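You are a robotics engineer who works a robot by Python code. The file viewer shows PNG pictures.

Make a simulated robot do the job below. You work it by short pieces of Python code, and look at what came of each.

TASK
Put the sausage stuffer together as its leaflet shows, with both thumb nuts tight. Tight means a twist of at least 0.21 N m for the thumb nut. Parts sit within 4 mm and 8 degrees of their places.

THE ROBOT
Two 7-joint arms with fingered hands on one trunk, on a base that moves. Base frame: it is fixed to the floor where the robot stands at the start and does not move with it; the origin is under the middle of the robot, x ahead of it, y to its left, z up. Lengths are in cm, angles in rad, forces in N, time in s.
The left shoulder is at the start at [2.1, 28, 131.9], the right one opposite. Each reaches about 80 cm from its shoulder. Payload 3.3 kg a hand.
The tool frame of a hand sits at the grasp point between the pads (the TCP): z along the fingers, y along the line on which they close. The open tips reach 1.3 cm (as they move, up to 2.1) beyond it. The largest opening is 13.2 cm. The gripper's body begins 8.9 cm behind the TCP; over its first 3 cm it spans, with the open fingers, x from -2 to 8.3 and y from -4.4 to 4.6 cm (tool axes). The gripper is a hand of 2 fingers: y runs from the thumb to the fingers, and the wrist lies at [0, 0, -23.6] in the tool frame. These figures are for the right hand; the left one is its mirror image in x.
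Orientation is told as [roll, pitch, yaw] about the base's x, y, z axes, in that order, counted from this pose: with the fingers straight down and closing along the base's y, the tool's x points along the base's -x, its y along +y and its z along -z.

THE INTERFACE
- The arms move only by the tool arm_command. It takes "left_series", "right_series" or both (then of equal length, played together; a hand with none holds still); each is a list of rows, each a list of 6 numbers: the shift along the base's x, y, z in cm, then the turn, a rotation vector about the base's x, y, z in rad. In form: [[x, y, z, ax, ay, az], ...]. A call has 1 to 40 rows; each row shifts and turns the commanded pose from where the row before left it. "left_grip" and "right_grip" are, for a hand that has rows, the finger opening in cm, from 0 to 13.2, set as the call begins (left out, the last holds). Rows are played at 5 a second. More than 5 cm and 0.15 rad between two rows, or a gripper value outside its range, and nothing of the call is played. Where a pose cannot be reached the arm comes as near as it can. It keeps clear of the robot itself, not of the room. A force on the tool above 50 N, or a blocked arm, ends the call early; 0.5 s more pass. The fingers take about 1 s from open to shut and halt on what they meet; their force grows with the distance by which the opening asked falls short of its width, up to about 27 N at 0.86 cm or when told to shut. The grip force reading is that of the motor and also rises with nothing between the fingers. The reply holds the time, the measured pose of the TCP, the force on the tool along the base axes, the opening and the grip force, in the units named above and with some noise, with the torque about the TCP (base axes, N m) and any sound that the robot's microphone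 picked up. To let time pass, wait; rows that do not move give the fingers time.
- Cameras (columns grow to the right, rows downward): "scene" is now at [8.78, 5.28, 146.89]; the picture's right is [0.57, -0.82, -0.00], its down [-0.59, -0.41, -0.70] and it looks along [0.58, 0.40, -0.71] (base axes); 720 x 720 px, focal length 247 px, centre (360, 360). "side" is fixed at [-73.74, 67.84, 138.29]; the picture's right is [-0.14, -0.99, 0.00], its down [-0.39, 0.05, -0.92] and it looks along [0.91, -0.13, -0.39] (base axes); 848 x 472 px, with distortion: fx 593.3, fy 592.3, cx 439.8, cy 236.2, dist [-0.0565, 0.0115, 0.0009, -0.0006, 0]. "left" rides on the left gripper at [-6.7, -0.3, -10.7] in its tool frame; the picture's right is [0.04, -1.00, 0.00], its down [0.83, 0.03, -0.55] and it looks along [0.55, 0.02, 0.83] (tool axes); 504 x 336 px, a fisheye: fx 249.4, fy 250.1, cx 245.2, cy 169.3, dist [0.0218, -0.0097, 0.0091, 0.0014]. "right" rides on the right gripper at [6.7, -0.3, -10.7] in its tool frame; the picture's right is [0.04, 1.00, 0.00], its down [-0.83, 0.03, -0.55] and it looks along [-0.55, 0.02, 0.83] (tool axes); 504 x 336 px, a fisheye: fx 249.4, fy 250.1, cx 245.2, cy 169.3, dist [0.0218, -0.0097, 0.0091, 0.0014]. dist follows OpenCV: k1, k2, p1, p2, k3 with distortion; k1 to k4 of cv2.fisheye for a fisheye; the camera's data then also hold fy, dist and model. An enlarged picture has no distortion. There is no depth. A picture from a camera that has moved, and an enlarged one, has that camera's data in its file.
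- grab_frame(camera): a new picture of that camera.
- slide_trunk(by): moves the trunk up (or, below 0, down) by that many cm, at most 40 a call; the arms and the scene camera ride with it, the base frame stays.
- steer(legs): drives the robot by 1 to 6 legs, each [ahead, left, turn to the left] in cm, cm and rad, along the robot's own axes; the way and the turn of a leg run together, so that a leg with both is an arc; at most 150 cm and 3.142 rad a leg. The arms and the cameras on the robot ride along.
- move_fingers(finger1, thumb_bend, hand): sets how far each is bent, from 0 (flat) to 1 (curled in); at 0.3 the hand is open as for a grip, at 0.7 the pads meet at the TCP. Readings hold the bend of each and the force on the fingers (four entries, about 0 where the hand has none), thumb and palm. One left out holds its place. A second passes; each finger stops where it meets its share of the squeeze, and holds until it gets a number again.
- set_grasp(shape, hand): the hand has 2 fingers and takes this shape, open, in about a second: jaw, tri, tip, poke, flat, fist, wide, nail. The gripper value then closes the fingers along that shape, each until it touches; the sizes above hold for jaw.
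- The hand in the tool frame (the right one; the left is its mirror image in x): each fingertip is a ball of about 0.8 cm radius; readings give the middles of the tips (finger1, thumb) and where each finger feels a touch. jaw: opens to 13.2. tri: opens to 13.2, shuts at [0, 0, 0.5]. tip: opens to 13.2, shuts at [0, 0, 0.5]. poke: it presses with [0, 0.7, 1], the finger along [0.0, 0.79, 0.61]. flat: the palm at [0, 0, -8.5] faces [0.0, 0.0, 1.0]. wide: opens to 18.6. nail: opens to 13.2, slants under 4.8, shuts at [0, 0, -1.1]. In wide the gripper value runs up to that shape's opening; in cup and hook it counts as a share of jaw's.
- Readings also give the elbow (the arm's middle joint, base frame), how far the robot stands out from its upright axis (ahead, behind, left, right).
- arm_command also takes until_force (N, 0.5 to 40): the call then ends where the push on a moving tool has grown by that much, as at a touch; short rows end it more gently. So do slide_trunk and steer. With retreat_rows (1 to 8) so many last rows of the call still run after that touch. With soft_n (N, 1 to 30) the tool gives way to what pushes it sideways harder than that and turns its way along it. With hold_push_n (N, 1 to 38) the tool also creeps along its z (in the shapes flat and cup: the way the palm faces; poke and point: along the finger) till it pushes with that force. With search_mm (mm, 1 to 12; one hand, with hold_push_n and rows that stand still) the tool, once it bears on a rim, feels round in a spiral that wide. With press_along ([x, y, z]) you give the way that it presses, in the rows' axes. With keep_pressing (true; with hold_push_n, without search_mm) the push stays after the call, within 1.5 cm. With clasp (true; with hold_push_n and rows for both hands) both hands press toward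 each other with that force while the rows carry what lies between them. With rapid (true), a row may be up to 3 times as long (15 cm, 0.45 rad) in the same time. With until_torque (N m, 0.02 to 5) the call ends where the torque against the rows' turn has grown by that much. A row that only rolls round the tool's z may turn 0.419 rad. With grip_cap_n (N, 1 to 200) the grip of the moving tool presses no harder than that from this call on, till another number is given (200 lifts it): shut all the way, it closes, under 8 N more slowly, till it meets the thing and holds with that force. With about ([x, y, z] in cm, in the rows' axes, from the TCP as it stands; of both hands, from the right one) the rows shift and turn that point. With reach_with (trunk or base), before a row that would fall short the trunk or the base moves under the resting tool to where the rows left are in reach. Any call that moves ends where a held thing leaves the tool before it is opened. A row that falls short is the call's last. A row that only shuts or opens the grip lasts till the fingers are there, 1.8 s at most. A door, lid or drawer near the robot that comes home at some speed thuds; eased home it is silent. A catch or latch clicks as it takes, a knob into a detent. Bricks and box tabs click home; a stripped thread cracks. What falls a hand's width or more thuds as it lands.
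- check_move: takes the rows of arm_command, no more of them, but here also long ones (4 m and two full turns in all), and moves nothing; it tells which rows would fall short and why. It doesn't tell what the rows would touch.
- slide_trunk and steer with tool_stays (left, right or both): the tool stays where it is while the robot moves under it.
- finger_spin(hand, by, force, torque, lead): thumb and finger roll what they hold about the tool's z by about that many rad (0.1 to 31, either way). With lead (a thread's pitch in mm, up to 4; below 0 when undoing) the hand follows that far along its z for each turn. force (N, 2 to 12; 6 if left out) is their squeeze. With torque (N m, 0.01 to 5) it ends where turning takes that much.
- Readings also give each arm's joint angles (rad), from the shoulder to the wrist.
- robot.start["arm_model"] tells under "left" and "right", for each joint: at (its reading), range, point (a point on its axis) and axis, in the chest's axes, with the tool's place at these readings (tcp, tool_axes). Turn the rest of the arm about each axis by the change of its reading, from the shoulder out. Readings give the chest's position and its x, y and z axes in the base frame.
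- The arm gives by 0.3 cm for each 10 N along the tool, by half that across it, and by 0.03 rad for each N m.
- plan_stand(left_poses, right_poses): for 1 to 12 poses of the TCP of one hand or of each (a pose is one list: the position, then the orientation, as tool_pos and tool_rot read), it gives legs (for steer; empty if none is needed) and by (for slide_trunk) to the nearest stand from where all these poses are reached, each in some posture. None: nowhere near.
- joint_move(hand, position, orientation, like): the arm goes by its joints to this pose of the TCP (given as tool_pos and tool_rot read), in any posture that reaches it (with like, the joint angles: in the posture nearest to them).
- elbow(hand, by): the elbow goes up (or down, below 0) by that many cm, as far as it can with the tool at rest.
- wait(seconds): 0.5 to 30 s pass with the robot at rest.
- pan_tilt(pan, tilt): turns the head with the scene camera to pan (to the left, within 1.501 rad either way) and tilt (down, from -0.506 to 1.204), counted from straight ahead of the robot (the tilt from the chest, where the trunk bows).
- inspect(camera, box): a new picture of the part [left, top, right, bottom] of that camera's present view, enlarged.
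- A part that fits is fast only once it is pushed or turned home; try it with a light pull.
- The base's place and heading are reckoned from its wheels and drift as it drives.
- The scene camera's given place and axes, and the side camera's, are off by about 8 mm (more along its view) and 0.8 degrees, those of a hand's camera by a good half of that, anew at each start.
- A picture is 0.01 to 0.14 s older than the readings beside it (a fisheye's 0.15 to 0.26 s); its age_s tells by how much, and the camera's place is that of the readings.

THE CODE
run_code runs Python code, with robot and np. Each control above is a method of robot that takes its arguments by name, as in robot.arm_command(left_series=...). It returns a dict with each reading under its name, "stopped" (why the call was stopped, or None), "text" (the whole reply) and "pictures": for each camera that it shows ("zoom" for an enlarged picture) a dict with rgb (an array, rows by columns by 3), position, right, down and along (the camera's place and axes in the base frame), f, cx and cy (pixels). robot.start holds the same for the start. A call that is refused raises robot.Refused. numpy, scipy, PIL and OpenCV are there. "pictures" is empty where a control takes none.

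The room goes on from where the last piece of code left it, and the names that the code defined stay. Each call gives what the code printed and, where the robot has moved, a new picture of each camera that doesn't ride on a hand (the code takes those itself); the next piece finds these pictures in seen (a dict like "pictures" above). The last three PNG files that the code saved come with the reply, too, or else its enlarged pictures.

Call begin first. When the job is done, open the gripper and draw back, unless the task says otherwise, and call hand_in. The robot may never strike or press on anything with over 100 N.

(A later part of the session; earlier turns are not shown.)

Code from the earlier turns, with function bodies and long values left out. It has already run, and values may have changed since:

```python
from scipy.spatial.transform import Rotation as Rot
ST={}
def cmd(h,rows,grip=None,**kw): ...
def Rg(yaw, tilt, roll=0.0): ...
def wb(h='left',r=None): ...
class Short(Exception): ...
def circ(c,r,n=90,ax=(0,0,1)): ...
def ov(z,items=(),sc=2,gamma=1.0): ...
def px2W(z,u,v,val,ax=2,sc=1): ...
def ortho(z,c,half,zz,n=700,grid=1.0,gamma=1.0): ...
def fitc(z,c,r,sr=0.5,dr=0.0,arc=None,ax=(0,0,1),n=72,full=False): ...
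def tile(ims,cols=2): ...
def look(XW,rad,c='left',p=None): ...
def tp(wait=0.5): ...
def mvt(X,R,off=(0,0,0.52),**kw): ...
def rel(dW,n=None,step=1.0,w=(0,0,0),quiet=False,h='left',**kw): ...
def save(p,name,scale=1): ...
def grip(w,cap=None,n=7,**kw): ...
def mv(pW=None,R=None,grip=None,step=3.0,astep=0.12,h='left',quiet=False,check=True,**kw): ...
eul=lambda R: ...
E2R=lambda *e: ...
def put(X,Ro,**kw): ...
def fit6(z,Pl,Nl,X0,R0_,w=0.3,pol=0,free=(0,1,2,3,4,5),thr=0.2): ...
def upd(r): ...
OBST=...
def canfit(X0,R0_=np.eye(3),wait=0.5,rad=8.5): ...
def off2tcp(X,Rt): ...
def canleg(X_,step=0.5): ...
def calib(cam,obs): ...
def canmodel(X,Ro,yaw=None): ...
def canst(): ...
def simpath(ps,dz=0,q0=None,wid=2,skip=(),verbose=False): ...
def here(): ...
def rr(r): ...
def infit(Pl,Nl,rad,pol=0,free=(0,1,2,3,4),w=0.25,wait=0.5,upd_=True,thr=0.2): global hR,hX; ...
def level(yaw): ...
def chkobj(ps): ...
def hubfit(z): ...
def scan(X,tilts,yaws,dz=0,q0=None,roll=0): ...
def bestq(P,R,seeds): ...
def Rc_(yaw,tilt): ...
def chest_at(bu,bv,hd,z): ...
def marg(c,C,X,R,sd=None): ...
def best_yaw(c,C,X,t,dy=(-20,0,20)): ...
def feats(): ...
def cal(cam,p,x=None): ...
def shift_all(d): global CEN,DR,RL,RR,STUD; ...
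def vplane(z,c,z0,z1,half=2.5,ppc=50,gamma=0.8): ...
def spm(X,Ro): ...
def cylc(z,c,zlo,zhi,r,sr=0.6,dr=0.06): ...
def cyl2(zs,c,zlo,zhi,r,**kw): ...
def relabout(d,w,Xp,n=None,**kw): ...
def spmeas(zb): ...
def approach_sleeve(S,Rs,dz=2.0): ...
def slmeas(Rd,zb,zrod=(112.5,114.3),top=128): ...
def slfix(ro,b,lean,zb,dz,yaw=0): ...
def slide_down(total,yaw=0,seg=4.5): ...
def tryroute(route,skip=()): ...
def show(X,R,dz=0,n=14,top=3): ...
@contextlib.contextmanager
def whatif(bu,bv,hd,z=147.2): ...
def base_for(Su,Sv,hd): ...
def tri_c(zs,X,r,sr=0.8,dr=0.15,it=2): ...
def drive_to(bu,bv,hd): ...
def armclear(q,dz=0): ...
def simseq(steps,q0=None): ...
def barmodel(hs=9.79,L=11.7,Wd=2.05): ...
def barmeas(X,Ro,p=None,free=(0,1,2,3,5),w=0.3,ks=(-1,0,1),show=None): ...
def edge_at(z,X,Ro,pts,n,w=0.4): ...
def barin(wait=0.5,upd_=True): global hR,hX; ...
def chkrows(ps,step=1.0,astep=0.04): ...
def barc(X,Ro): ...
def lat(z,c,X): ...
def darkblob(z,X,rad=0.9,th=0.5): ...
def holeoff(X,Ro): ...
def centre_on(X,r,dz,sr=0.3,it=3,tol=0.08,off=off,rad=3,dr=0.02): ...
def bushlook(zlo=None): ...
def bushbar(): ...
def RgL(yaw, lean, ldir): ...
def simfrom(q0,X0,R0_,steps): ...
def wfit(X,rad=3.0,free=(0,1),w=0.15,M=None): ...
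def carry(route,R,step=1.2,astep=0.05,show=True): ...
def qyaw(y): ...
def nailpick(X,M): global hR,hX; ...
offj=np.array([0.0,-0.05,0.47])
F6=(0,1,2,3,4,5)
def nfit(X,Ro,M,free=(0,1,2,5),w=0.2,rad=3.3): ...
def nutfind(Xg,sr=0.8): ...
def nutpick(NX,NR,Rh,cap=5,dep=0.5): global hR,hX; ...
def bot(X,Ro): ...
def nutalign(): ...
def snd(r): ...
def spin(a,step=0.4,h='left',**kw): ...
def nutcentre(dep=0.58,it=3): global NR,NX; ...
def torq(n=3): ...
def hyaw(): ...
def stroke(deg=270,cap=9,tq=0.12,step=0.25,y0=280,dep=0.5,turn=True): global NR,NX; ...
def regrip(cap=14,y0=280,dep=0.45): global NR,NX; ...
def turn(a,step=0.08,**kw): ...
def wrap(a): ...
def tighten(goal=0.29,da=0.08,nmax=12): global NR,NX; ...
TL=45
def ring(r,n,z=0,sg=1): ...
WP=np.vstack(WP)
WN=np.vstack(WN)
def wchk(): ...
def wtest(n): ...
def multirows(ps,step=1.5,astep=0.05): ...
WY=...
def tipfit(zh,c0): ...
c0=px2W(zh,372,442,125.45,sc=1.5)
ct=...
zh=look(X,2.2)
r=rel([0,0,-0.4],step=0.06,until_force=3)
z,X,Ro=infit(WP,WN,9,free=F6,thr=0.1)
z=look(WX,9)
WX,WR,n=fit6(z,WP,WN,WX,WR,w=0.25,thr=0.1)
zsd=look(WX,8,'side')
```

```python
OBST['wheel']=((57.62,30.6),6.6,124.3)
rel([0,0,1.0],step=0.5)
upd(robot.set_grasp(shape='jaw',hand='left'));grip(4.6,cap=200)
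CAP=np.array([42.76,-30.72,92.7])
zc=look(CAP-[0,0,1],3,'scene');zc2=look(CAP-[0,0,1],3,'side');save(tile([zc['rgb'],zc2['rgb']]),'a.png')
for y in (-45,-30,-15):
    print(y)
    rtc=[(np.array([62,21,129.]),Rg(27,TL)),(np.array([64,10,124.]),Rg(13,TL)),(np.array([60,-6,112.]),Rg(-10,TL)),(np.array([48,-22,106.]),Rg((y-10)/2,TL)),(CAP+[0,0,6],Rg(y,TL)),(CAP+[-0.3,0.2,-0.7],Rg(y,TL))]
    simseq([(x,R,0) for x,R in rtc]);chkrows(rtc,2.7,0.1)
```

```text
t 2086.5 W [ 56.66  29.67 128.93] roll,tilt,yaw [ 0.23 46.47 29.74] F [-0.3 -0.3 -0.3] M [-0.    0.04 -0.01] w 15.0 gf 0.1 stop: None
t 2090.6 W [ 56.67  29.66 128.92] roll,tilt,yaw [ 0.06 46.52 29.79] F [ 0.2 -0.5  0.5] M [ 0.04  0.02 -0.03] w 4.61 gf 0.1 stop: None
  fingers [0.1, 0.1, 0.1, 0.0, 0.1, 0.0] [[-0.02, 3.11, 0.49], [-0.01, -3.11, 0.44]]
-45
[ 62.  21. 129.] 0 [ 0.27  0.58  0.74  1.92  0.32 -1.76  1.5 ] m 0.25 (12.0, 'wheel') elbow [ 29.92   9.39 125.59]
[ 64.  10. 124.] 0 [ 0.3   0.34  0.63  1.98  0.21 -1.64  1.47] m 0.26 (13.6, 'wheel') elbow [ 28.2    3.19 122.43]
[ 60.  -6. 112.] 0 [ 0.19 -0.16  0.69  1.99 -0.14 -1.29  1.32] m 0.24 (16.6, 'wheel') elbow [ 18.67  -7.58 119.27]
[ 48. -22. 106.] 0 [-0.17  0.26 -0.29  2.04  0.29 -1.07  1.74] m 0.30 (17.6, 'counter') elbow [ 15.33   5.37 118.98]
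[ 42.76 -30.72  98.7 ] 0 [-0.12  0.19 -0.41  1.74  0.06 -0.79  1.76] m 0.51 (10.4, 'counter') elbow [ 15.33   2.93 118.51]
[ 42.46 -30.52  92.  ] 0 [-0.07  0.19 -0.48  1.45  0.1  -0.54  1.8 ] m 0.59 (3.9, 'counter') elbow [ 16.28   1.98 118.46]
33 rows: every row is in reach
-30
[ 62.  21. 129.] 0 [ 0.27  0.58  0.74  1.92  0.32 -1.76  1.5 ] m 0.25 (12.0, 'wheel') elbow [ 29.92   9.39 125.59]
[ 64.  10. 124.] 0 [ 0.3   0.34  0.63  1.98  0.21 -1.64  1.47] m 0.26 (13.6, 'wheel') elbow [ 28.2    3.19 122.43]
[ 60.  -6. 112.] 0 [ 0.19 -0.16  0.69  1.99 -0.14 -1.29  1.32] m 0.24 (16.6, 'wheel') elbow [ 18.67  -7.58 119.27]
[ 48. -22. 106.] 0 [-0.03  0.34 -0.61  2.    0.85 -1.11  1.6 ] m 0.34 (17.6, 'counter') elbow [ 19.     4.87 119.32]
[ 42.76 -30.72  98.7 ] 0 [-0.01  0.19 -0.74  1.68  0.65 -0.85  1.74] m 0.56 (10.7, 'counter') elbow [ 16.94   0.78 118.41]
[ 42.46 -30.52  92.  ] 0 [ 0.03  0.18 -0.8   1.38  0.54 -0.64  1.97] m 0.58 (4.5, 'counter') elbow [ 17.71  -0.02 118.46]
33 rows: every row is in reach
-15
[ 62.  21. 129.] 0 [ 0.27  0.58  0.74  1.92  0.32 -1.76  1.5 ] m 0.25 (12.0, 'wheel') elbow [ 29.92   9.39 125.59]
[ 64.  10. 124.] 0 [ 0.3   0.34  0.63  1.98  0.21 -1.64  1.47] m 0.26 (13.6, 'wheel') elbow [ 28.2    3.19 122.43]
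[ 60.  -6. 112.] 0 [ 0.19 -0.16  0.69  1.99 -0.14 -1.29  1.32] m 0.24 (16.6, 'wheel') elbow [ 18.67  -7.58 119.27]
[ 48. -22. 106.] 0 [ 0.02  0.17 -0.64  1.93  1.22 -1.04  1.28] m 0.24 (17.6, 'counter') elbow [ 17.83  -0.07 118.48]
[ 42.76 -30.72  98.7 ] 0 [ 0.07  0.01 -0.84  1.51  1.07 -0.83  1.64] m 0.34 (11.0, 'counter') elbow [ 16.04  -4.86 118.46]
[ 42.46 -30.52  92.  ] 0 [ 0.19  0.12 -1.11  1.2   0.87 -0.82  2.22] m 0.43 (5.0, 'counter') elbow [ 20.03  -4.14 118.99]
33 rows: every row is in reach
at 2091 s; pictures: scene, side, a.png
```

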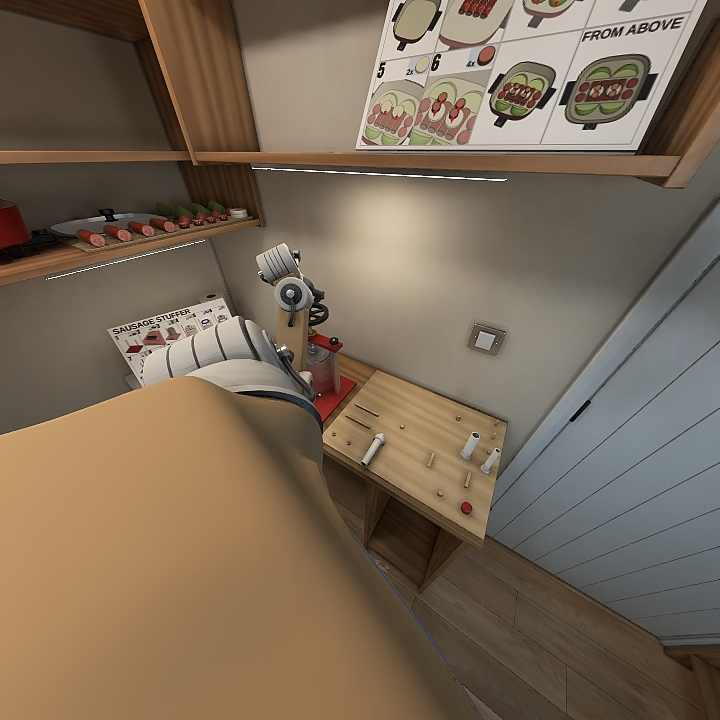

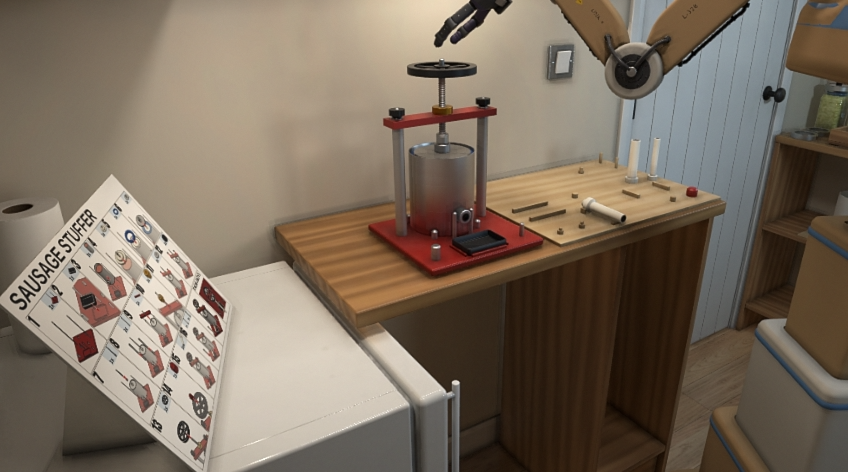

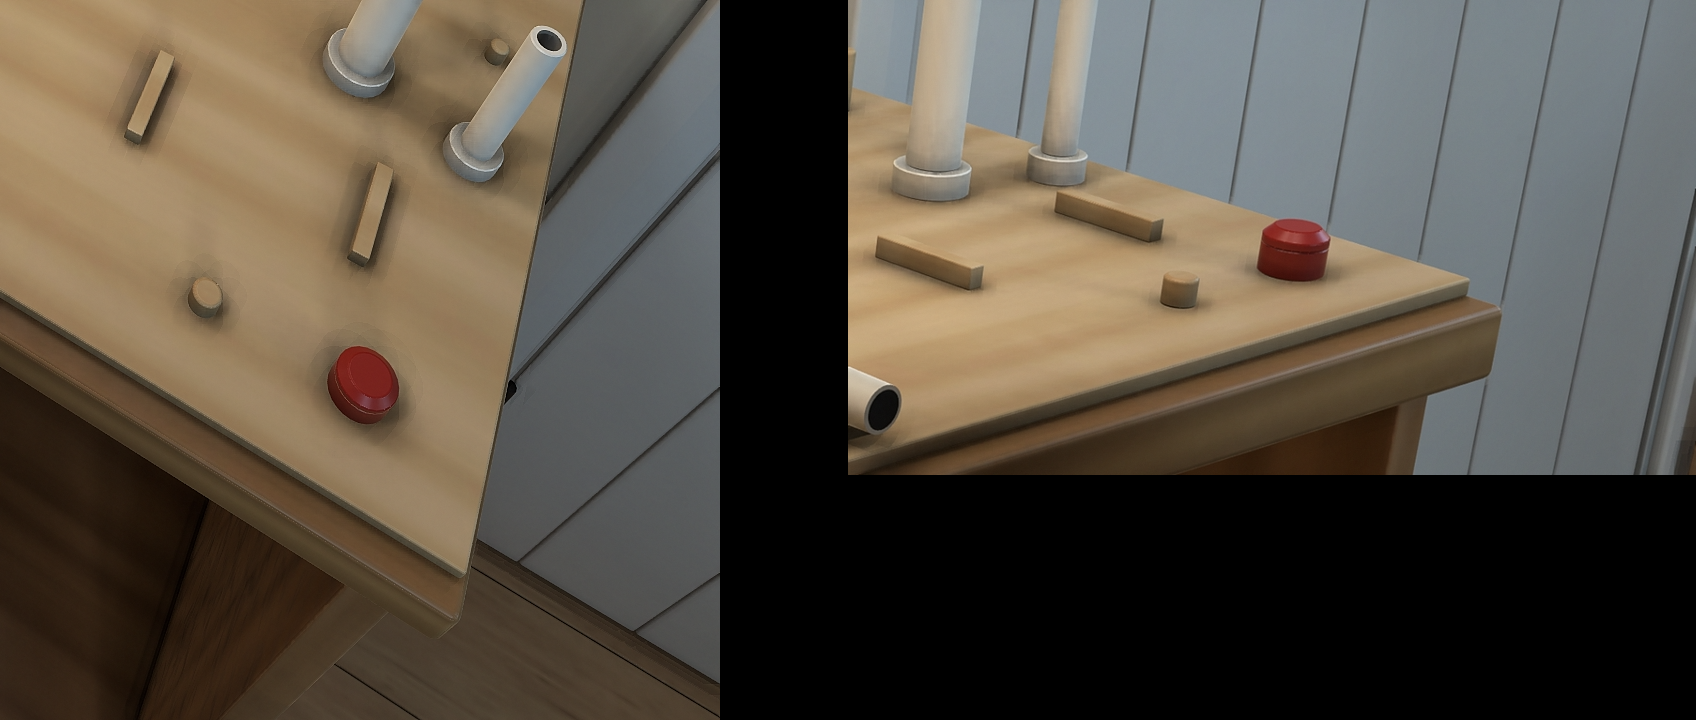

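```python
yc=-40;Rc_=Rg(yc,TL)
rtc=[(np.array([62,21,129.]),Rg(27,TL)),(np.array([64,10,124.]),Rg(13,TL)),(np.array([60,-6,112.]),Rg(-10,TL)),(np.array([48,-21,106.]),Rg(-27,TL)),(CAP+[0,0,6],Rc_)]
carry(rtc,None,step=2.5,astep=0.1)
P,R=tp(0.5);zc1=look(CAP,3)
mv(CAP+[-0.3,0.3,2.3],Rc_,step=0.8,until_force=3)
P,R=tp(0.5);zc2=look(CAP,3)
zc3=look(CAP-[0,0,1],2,'side')
save(tile([ortho(zc1,CAP[:2],2.5,92.3,n=600,grid=0.5),ortho(zc2,CAP[:2],2.5,92.3,n=600,grid=0.5)]),'a.png');save(vplane(zc3,CAP[:2],89.5,94,half=2.5,ppc=120),'b.png')
```

```text
t 2092.0 W [ 61.89  20.97 129.19] roll,tilt,yaw [ 0.06 45.03 27.04] F [-0.6  0.6  0.1] M [-0.   -0.01  0.01] w 4.61 gf 0.0 stop: None
q [ 0.23  0.64  0.67  1.94  0.52 -1.79  1.41] margin [1.38 1.04 1.9  0.58 0.94 0.22 1.59] elbow [ 29.58  11.29 126.45] chest z 147.29
t 2094.0 W [ 64.15  10.26 123.91] roll,tilt,yaw [ 0.06 44.81 12.89] F [0.9 0.1 0.2] M [0.01 0.01 0.02] w 4.59 gf 0.0 stop: None
q [ 0.27  0.41  0.53  1.97  0.5  -1.66  1.31] margin [1.42 0.81 2.03 0.54 0.96 0.35 1.7 ] elbow [ 28.4    4.88 122.52] chest z 147.28
t 2097.5 W [ 59.87  -6.13 112.07] roll,tilt,yaw [  0.29  44.86 -10.37] F [0.4 0.6 0.1] M [ 0.01  0.02 -0.01] w 4.59 gf 0.0 stop: None
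q [ 0.17 -0.13  0.69  2.   -0.25 -1.3   1.45] margin [1.32 0.27 1.87 0.51 1.22 0.71 1.55] elbow [ 18.39  -6.53 118.91] chest z 147.24
t 2099.8 W [ 48.01 -21.1  105.96] roll,tilt,yaw [ -0.52  45.26 -26.7 ] F [-0.4  0.4  0.1] M [ 0.    0.01 -0.01] w 4.59 gf 0.1 stop: None
q [-0.23 -0.14  0.05  2.07  0.16 -1.04  1.35] margin [0.93 0.26 2.52 0.44 1.31 0.97 1.66] elbow [  8.38  -2.51 118.53] chest z 147.32
t 2101.4 W [ 42.77 -30.91  98.82] roll,tilt,yaw [  0.46  44.75 -39.94] F [-0.6 -0.5 -0.3] M [ 0.01  0.01 -0.02] w 4.59 gf 0.0 stop: None
q [-0.2  -0.13 -0.18  1.75  0.18 -0.78  1.33] margin [0.95 0.27 2.38 0.76 1.29 1.23 1.67] elbow [  8.66  -3.24 118.55] chest z 147.31
t 2103.9 W [ 42.42 -30.32  94.84] roll,tilt,yaw [  0.23  45.03 -40.28] F [-0.6  0.5 -0.4] M [ 0.01 -0.    0.  ] w 4.59 gf 0.1 stop: None
at 2104 s; pictures: scene, side, a.png, b.png
```

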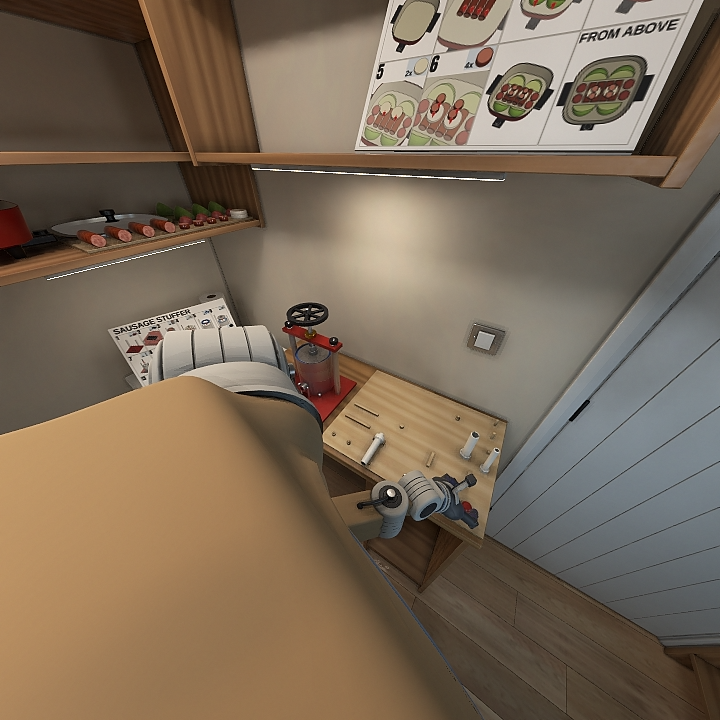

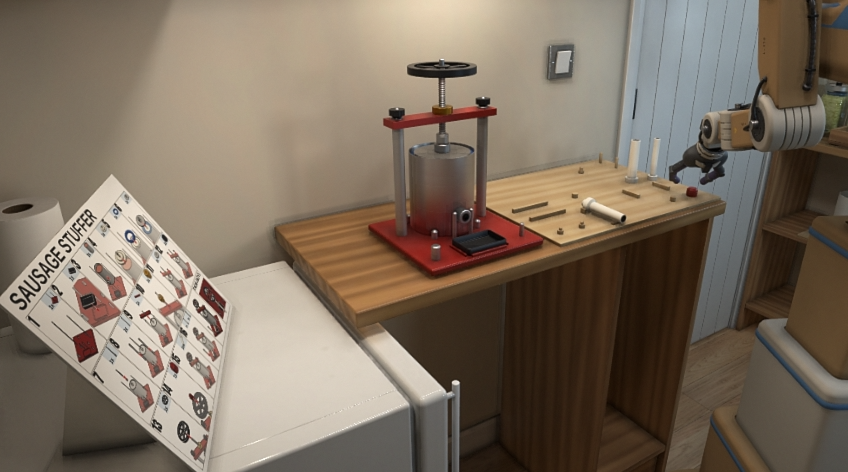

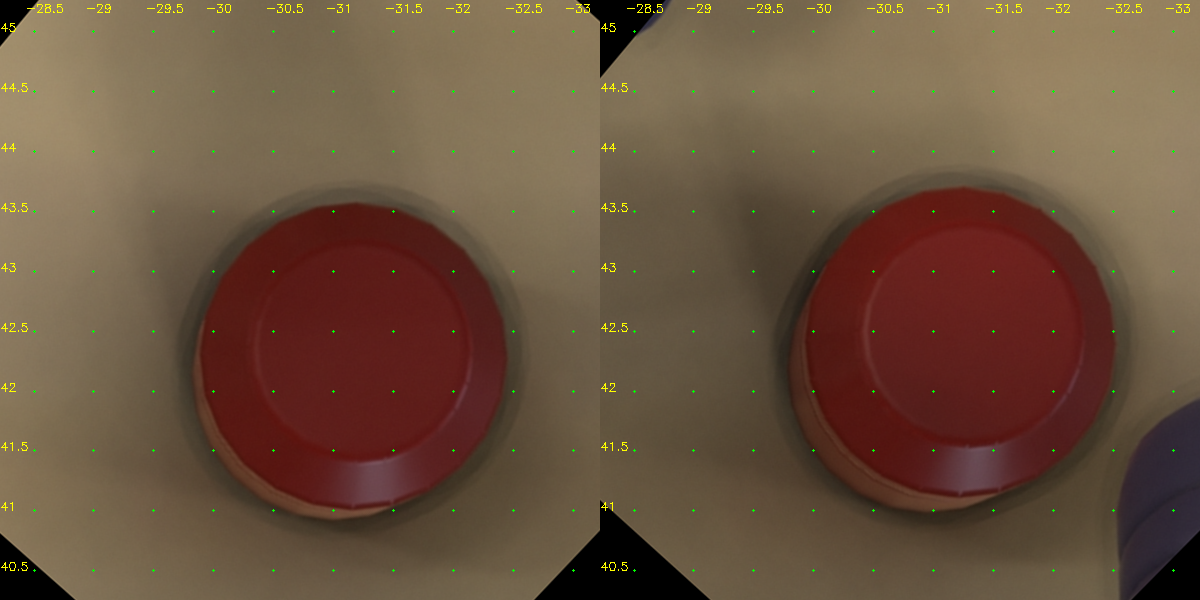

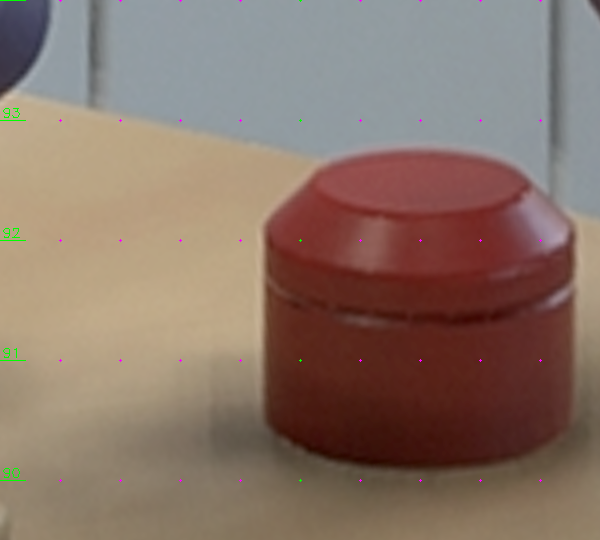

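```python
def arcp(r,z,a0,a1,n):
    a=np.radians(np.linspace(a0,a1,n));N=np.c_[np.cos(a),np.sin(a),0*a];return N*r+[0,0,z],N
# object frame: x = hand's forward direction
parts=[arcp(0.9,0,0,350,36),arcp(1.29,-0.42,-65,65,27),arcp(1.29,-0.42,120,240,13),arcp(1.29,-2.0,125,235,23)]
CP=np.vstack([p[0] for p in parts]);CN=np.vstack([p[1] for p in parts])
CX,CR,n=fit6(zc2,CP,CN,[42.35,-31.2,92.72],E2R(0,0,yc),w=0.15,free=(0,1,2),thr=0.08);print(CX,eul(CR),n,len(CP))
im1=ov(zc2,[CP@CR.T+CX],sc=1.3,gamma=0.6)
Gc=CX-[0,0,1.08]
mvt(Gc+[0,0,1.2],Rc_,off=offj,step=0.5,until_force=2.5)
for i in range(4):
    P,R=tp(0.5);z=look(CX,3);CX,CR,n=fit6(z,CP,CN,CX,CR,w=0.25,free=(0,1,2),thr=0.08)
    d=CX-[0,0,1.08]-(P+R@offj);print(CX,n,'d',d)
    if np.abs(d).max()<0.08 or i==3: break
    r=rel(d,step=0.15,until_force=2,quiet=True)
    if r['stopped']: break
save(tile([im1,ov(z,[CP@CR.T+CX],sc=1.3,gamma=0.6)]),'a.png');save(look(CX-[0,0,1],3,'side'),'b.png')
```

```text
[ 42.41 -31.23  92.69] [  0.   0. -40.] 60 99
t 2105.7 W [ 42.1  -31.15  93.25] roll,tilt,yaw [ -0.34  44.98 -39.94] F [ 0.1 -0.2  0.3] M [-0.03 -0.01 -0.02] w 4.59 gf 0.1 stop: None
[ 42.32 -31.31  92.47] 64 d [ 0.03  0.06 -1.4 ]
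t 2108.7 W [ 42.14 -30.87  92.07] roll,tilt,yaw [ -0.23  45.03 -39.99] F [ 0.5 -0.7  1.4] M [-0.   -0.01 -0.07] w 4.66 gf 0.0 stop: stopped in row 10 (left hand): the force on the tool changed by as much as was asked; the commanded pose now lies on the row's line, as far along as the tool got
at 2109 s; pictures: scene, side, a.png, b.png
```

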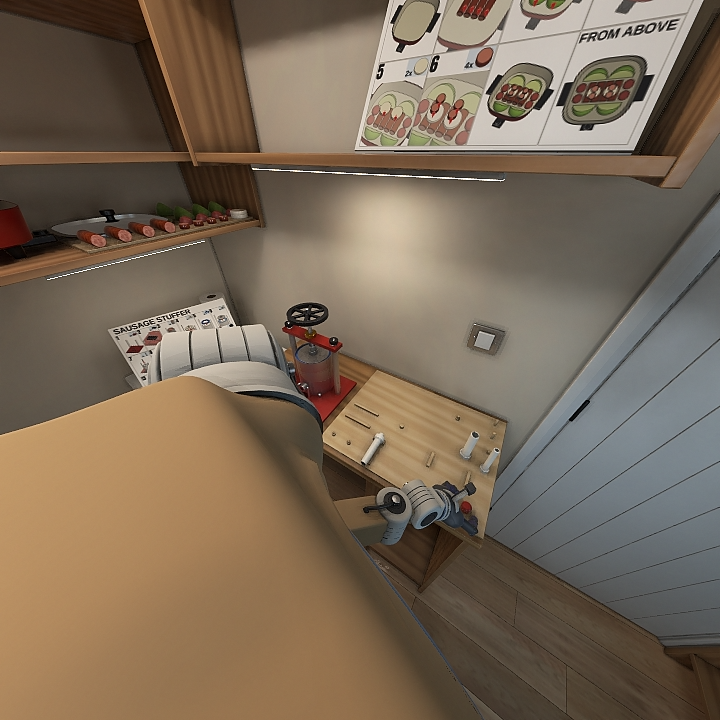

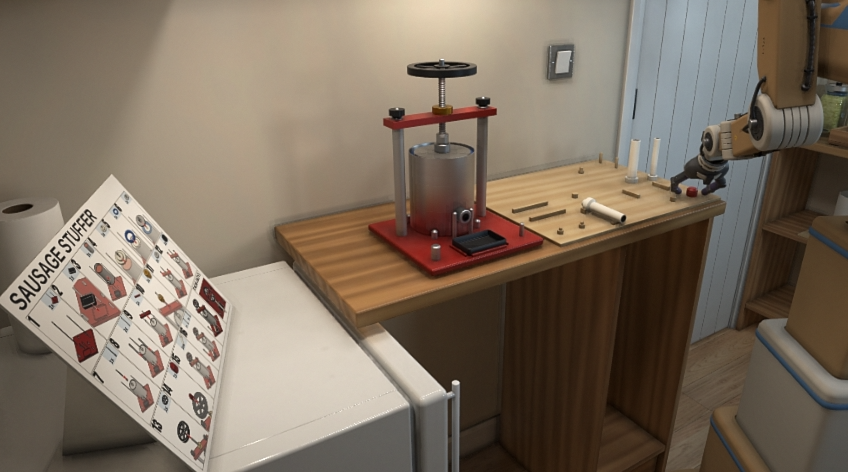

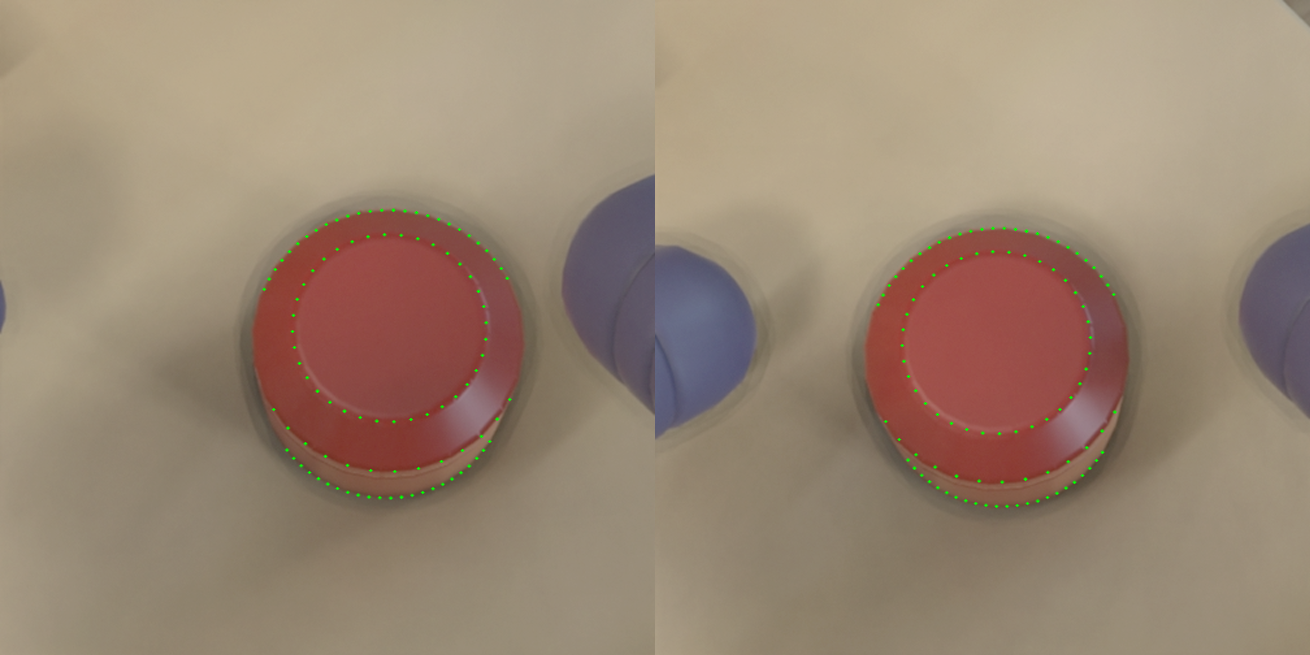

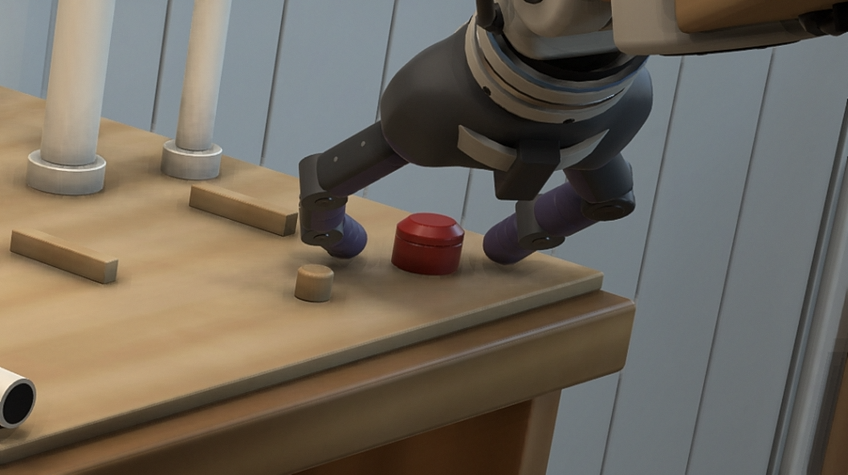

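```python
rel([0,0,0.18],step=0.1)
parts=[arcp(0.88,0,0,350,36),arcp(1.28,-0.42,-65,65,27),arcp(1.28,-0.42,120,240,13),arcp(1.28,-2.0,125,235,23)]
CP=np.vstack([p[0] for p in parts]);CN=np.vstack([p[1] for p in parts])
for i in range(3):
    P,R=tp(0.5);z=look(CX,3);CX,CR,n=fit6(z,CP,CN,CX,CR,w=0.25,free=(0,1,2),thr=0.08)
    d=CX-[0,0,1.08]-(P+R@offj);print(CX,n,'d',d,'pad z',(P+R@offj)[2]);d[2]=0
    if np.abs(d).max()<0.07 or i==2: break
    r=rel(d,step=0.15,quiet=True)
r=grip(0.0,cap=4,n=10);print(r['left_touch'])
P,R=tp(0.5);z=look(CX,3);CX,CR,n=fit6(z,CP,CN,CX,CR,w=0.2,free=(0,1,2,3,4),thr=0.08);hX=R.T@(CX-P);hR=R.T@CR;hR0=hR.copy();print(CX,eul(CR),n,hX)
def cchk():
    z,X,Ro=infit(CP,CN,3,free=(0,1,2,3,4),w=0.2,thr=0.08);print('      hand-frame rot',np.degrees(Rot.from_matrix(hR@hR0.T).as_rotvec()).round(2),ST['left_finger forces'],ST['left_width']);return z,X,Ro
r=rel([0,0,0.6],step=0.08);z,X,Ro=cchk()
r=rel([0,0,0.9],step=0.1);z,X,Ro=cchk()
save(ov(z,[CP@Ro.T+X],sc=1.3,gamma=0.6),'a.png');save(look(X-[0,0,1],3,'side'),'b.png')
```

```text
t 2109.3 W [ 42.19 -30.87  92.31] roll,tilt,yaw [ -0.46  44.86 -39.88] F [-0.3 -0.5 -0.2] M [-0.03  0.01 -0.02] w 4.66 gf 0.0 stop: None
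[ 42.29 -31.32  92.7 ] 71 d [-0.1  -0.05 -0.35] pad z 91.97534142935864
[ 42.3  -31.27  92.63] 69 d [ 0.06 -0.02 -0.34] pad z 91.89710937598154
t 2114.0 W [ 42.06 -31.12  92.37] roll,tilt,yaw [ -0.4   45.03 -39.94] F [-0.7  0.2 -1.2] M [-0.03  0.    0.02] w 2.28 gf 3.7 stop: None
  fingers [3.5, 0.0, 0.1, 0.0, 3.8, 0.0] [[-0.08, 1.88, 0.52], [0.07, -1.86, 0.34]]
[[-0.19, 1.44, 0.63], [0.07, -1.24, 0.38]]
[ 42.28 -31.25  92.83] [ -0.55  -0.21 -40.  ] 77 [-0.56  0.07 -0.01]
t 2116.4 W [ 42.03 -31.07  93.05] roll,tilt,yaw [ -0.4   45.03 -39.94] F [-0.9  0.9 -0.4] M [-0.03 -0.02  0.03] w 2.09 gf 4.1 stop: None
2116.9 obj [ 42.44 -31.37  93.22] [  1.23  -0.22 -40.01] 83 / 99 in hand [-0.57 -0.02  0.01] F [0.4 0.4 0.6] [[-0.09, 1.31, 0.64], [0.0, -1.27, 0.41]]
      hand-frame rot [-1.3  -0.06  1.3 ] [3.1, 0.1, 0.1, 0.0, 3.1, 0.0] 2.09
t 2119.1 W [ 42.14 -31.07  93.83] roll,tilt,yaw [ -0.46  44.86 -39.88] F [ 0.3 -0.3  0.9] M [-0.   -0.01 -0.02] w 2.21 gf 3.8 stop: None
2119.6 obj [ 42.41 -31.33  94.26] [  0.27  -0.24 -40.  ] 86 / 99 in hand [-0.58  0.05 -0.03] F [ 0.5 -0.2 -0.8] [[-0.09, 1.27, 0.55], [0.01, -1.27, 0.44]]
      hand-frame rot [-0.58 -0.05  0.58] [3.7, 0.1, 0.0, 0.1, 3.8, 0.0] 2.21
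at 2120 s; pictures: scene, side, a.png, b.png
```

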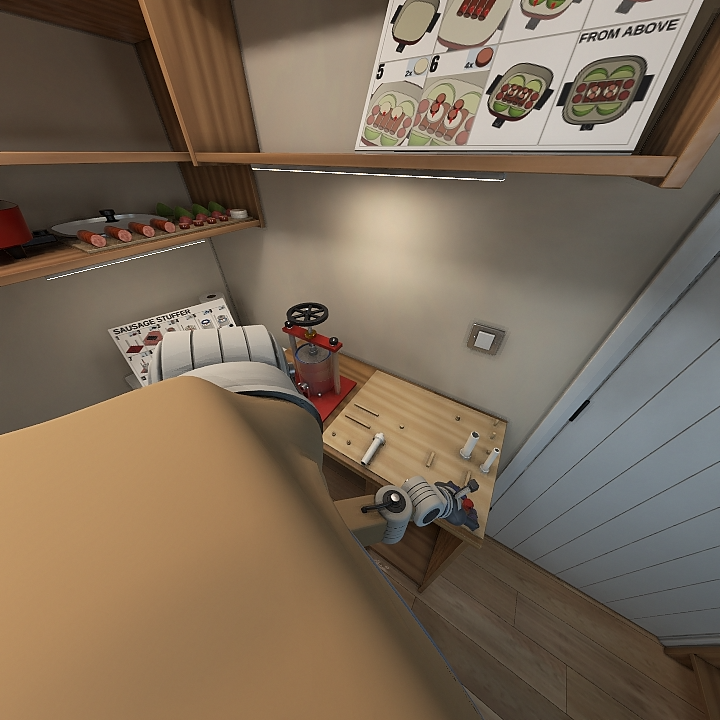

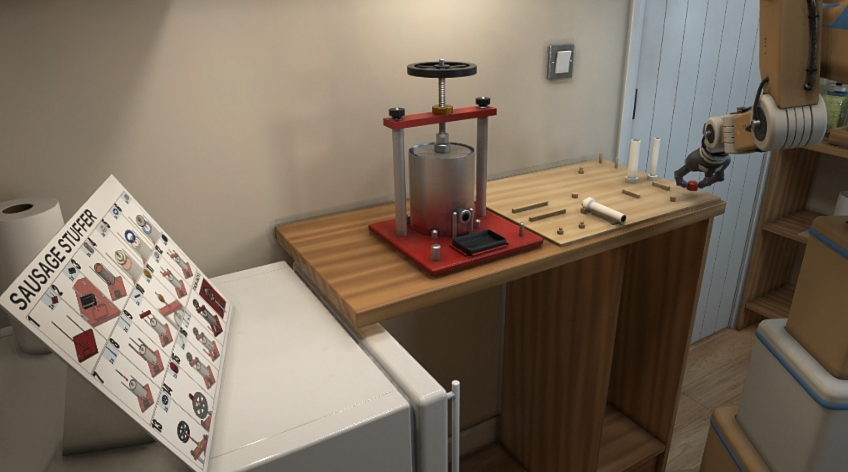

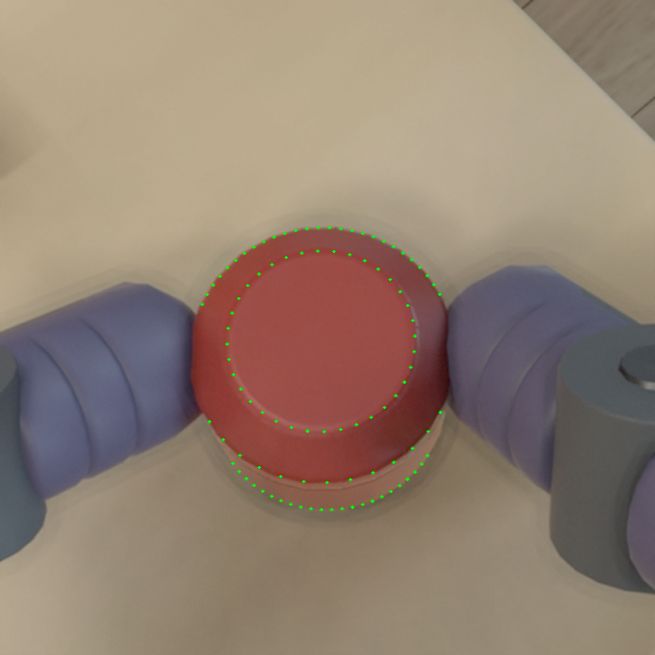

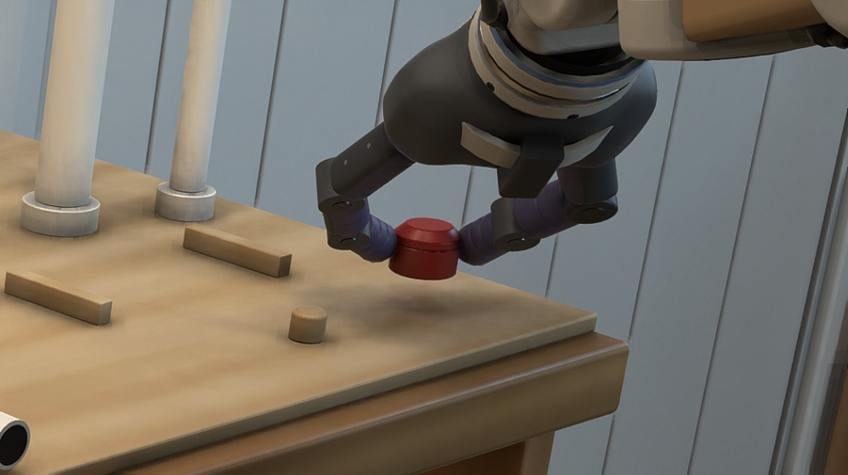

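```python
rel([0,0,0.6],step=0.3)
Rc2=Rg(-22,TL)
rows=multirows([(np.array([51,-12.5,94.4]),Rc2)],1.0,0.03);print(len(rows),robot.check_move(left_series=rows)['text'].split('\n')[0])
r=cmd('left',rows);wb('left',r)
z,X,Ro=cchk()
put(np.r_[X[:2],92.72+0.25],level(-22),step=0.3,astep=0.02,until_force=2)
z,X,Ro=cchk()
r=rel([0,0,-0.6],step=0.06,until_force=1.5)
z,X,Ro=cchk()
save(ov(z,[CP@Ro.T+X],sc=1.3,gamma=0.6),'a.png');save(look(X-[0,0,1],3,'side'),'b.png')
```

```text
t 2120.3 W [ 42.03 -31.15  94.4 ] roll,tilt,yaw [ -0.4   44.98 -39.94] F [0.4 0.2 0.7] M [-0.01 -0.01 -0.01] w 2.21 gf 3.4 stop: None
21 every row is in reach
t 2124.9 W [ 51.07 -12.33  94.39] roll,tilt,yaw [ -0.23  44.98 -22.06] F [ 0.2 -0.6 -0.9] M [ 0.01 -0.01  0.02] w 2.21 gf 4.5 stop: None
2125.4 obj [ 51.37 -12.39  94.83] [  0.5   -0.28 -22.01] 78 / 99 in hand [-0.59  0.05 -0.02] F [0.1 0.1 0.4] [[-0.08, 1.24, 0.63], [-0.05, -1.19, 0.43]]
      hand-frame rot [-0.63 -0.11  0.63] [3.6, 0.1, 0.0, 0.0, 3.7, 0.1] 2.21
t 2127.2 W [ 50.9  -12.15  92.44] roll,tilt,yaw [ -0.57  44.58 -21.49] F [ 0.1 -0.1  0.1] M [-0.02  0.01  0.01] w 2.21 gf 4.0 stop: None
2127.7 obj [ 51.29 -12.28  92.92] [  0.39   0.   -21.7 ] 74 / 99 in hand [-0.57  0.05 -0.  ] F [0.7 0.6 0. ] [[-0.1, 1.36, 0.59], [0.03, -1.25, 0.43]]
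      hand-frame rot [-0.73 -0.1   0.72] [3.5, 0.0, 0.1, 0.0, 3.5, 0.0] 2.21
t 2129.6 W [ 50.91 -12.22  92.24] roll,tilt,yaw [ -0.46  44.58 -21.49] F [-0.5 -0.3  1. ] M [-0.01  0.02 -0.01] w 2.2 gf 3.7 stop: stopped in row 7 (left hand): the force on the tool changed by as much as was asked; the commanded pose now lies on the row's line, as far along as the tool got
2130.1 obj [ 51.3  -12.35  92.64] [  1.29  -0.15 -21.69] 77 / 99 in hand [-0.59  0.04 -0.03] F [-0.  -0.8  0.1] [[-0.09, 1.27, 0.49], [-0.03, -1.17, 0.38]]
      hand-frame rot [-1.38 -0.36  1.37] [3.4, 0.0, 0.0, 0.0, 3.6, 0.1] 2.25
at 2130 s; pictures: scene, side, a.png, b.png
```

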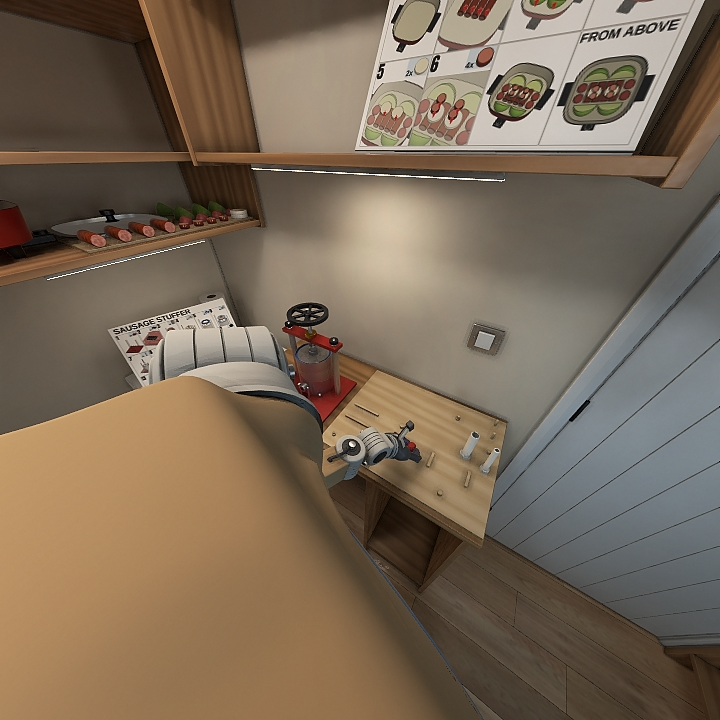

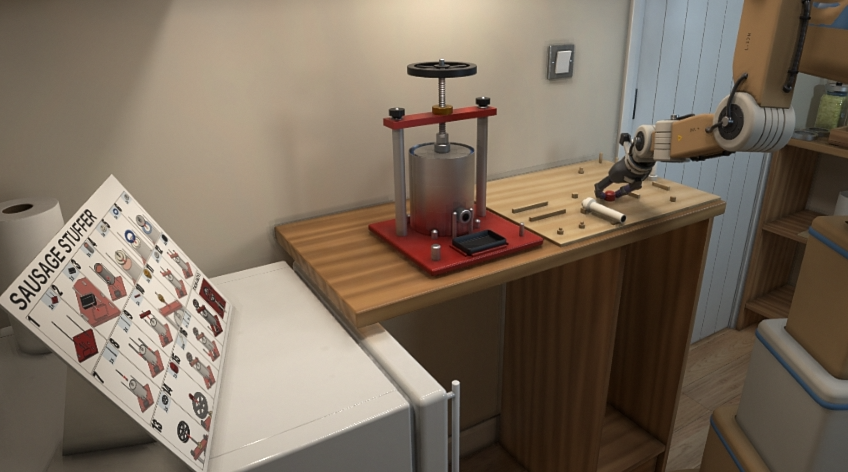

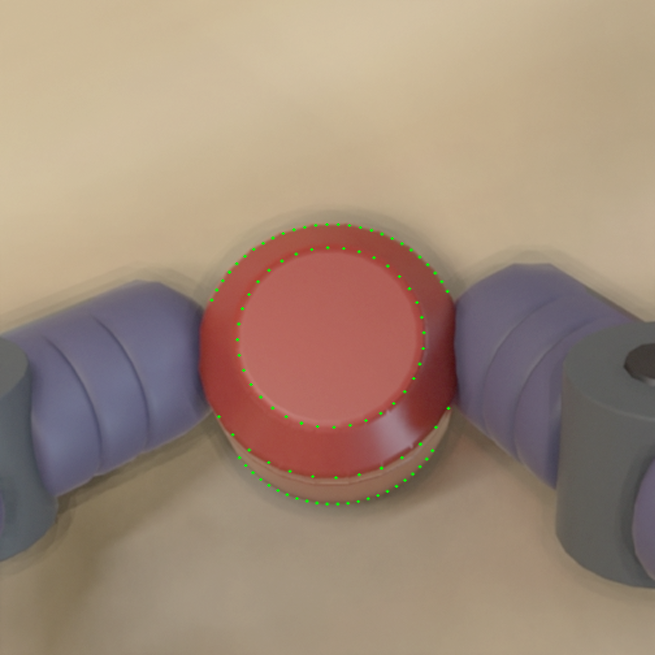

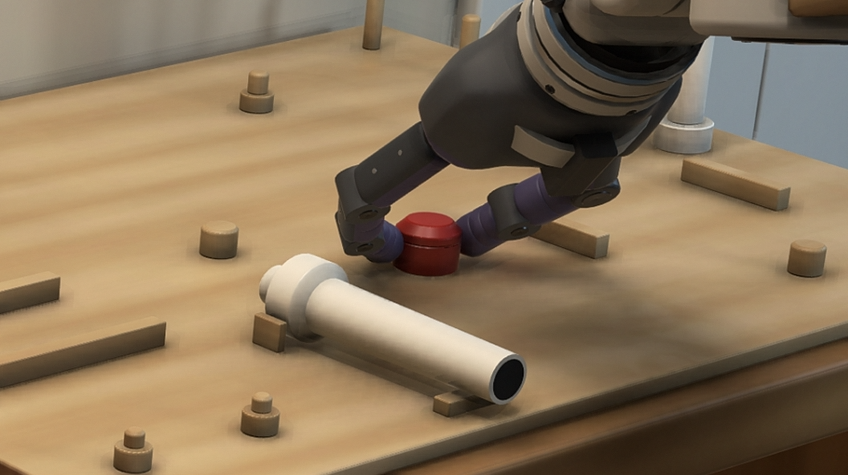

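```python
grip(3.3,n=5)
P,R=tp(0.5);z=look(X,3);CX,CR,n=fit6(z,CP,CN,X,E2R(0,0,-21.5),w=0.2,free=(0,1,2),thr=0.08);d=CX-(P+R@offj);print(CX,n,d,(P+R@offj)[2])
d[2]=0
r=rel(d+[0,0,-0.5],step=0.06,until_force=1.5)
P,R=tp(0.5);z=look(X,3);CX,CR,n=fit6(z,CP,CN,CX,CR,w=0.2,free=(0,1,2),thr=0.08);d=CX-(P+R@offj);print(CX,n,d,(P+R@offj)[2],ST['left_finger forces'])
r=grip(0.0,cap=4.5,n=9);print(r['left_touch'])
P,R=tp(0.5);z=look(CX,3);CX,CR,n=fit6(z,CP,CN,CX,CR,w=0.2,free=(0,1,2,3,4),thr=0.08);hX=R.T@(CX-P);hR=R.T@CR;hR0=hR.copy();print(CX,eul(CR),n,hX)
r=rel([0,0,0.6],step=0.1);z,X,Ro=cchk()
for k in range(6):
    for sg in (1,-1):
        r=rel(np.array([2.5,0.8,0.5])*sg,n=3,w=(0,0,0.12*sg),quiet=True)
        if r['stopped']: raise Short(r['stopped'])
    if k%2: z,X,Ro=cchk()
save(ov(z,[CP@Ro.T+X],sc=1.3,gamma=0.6),'a.png');save(look(X-[0,0,1],3,'side'),'b.png')
```

```text
t 2131.8 W [ 50.93 -12.19  92.22] roll,tilt,yaw [ -0.57  44.58 -21.49] F [-0.4  0.2 -0.7] M [0.02 0.01 0.  ] w 3.35 gf 0.1 stop: None
  fingers [0.0, 0.0, 0.0, 0.1, 0.0, 0.0] [[0.0, 2.34, 0.5], [-0.05, -2.43, 0.42]]
[ 51.3  -12.32  92.65] 59 [0.09 0.08 0.8 ] 91.85570011551619
t 2134.0 W [ 50.89 -12.27  92.22] roll,tilt,yaw [ -0.46  44.58 -21.49] F [-0.3  0.3  0.8] M [0.02 0.02 0.  ] w 3.35 gf 0.1 stop: stopped in row 6 (left hand): the force on the tool changed by as much as was asked; the commanded pose now lies on the row's line, as far along as the tool got
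[ 51.32 -12.15  92.76] 55 [0.07 0.1  0.9 ] 91.8613770387168 [0.9, 0.0, 0.1, 0.0, 0.0, 0.1]
t 2137.0 W [ 50.78 -12.2   92.11] roll,tilt,yaw [ -0.46  44.58 -21.49] F [-0.5 -0.4  0.6] M [0.02 0.   0.02] w 2.33 gf 3.2 stop: None
  fingers [3.0, 0.1, 0.0, 0.0, 2.5, 0.1] [[0.0, 1.9, 0.5], [-0.03, -1.92, 0.37]]
[[-0.03, 1.38, 0.68], [-0.15, -1.23, 0.32]]
[ 50.99 -12.09  93.54] [ -0.51  -9.56 -21.57] 43 [-1.17  0.12 -0.96]
t 2139.0 W [ 51.01 -12.14  92.78] roll,tilt,yaw [ -0.57  44.58 -21.49] F [ 0.1 -0.6 -0.1] M [0.   0.01 0.01] w 2.32 gf 3.4 stop: None
2139.5 obj [ 51.16 -12.34  93.6 ] [  3.    -8.09 -22.1 ] 47 / 99 in hand [-0.84  0.04 -0.39] F [-0.   0.2 -0.5] [[-0.08, 1.3, 0.52], [-0.19, -1.2, 0.27]]
      hand-frame rot [-2.46  1.46  2.41] [2.5, 0.0, 0.1, 0.0, 2.4, 0.0] 2.32
2144.6 obj [ 51.29 -12.25  92.74] [  0.99  -8.07 -21.55] 53 / 99 in hand [-0.4   0.08  0.23] F [ 0.1 -0.5 -0.3] [[-0.09, 1.31, 0.48], [-0.08, -1.16, 0.3]]
      hand-frame rot [-1.22  1.49  1.21] [2.4, 0.1, 0.1, 0.1, 2.2, 0.1] 2.3
2149.3 obj [ 51.42 -12.3   92.7 ] [  1.24  -8.56 -21.73] 51 / 99 in hand [-0.41  0.09  0.23] F [ 0.2 -0.4  0.2] [[-0.14, 1.32, 0.47], [-0.07, -1.3, 0.27]]
      hand-frame rot [-1.42  1.29  1.39] [2.3, 0.0, 0.1, 0.0, 2.3, 0.0] 2.3
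2154.9 obj [ 51.38 -12.37  92.88] [  1.16  -8.1  -21.8 ] 52 / 99 in hand [-0.42  0.1   0.23] F [-0.6  0.7  0.2] [[-0.02, 1.31, 0.55], [-0.12, -1.22, 0.31]]
      hand-frame rot [-1.32  1.4   1.3 ] [2.3, 0.0, 0.0, 0.1, 2.2, 0.1] 2.28
at 2155 s; pictures: scene, side, a.png, b.png
```

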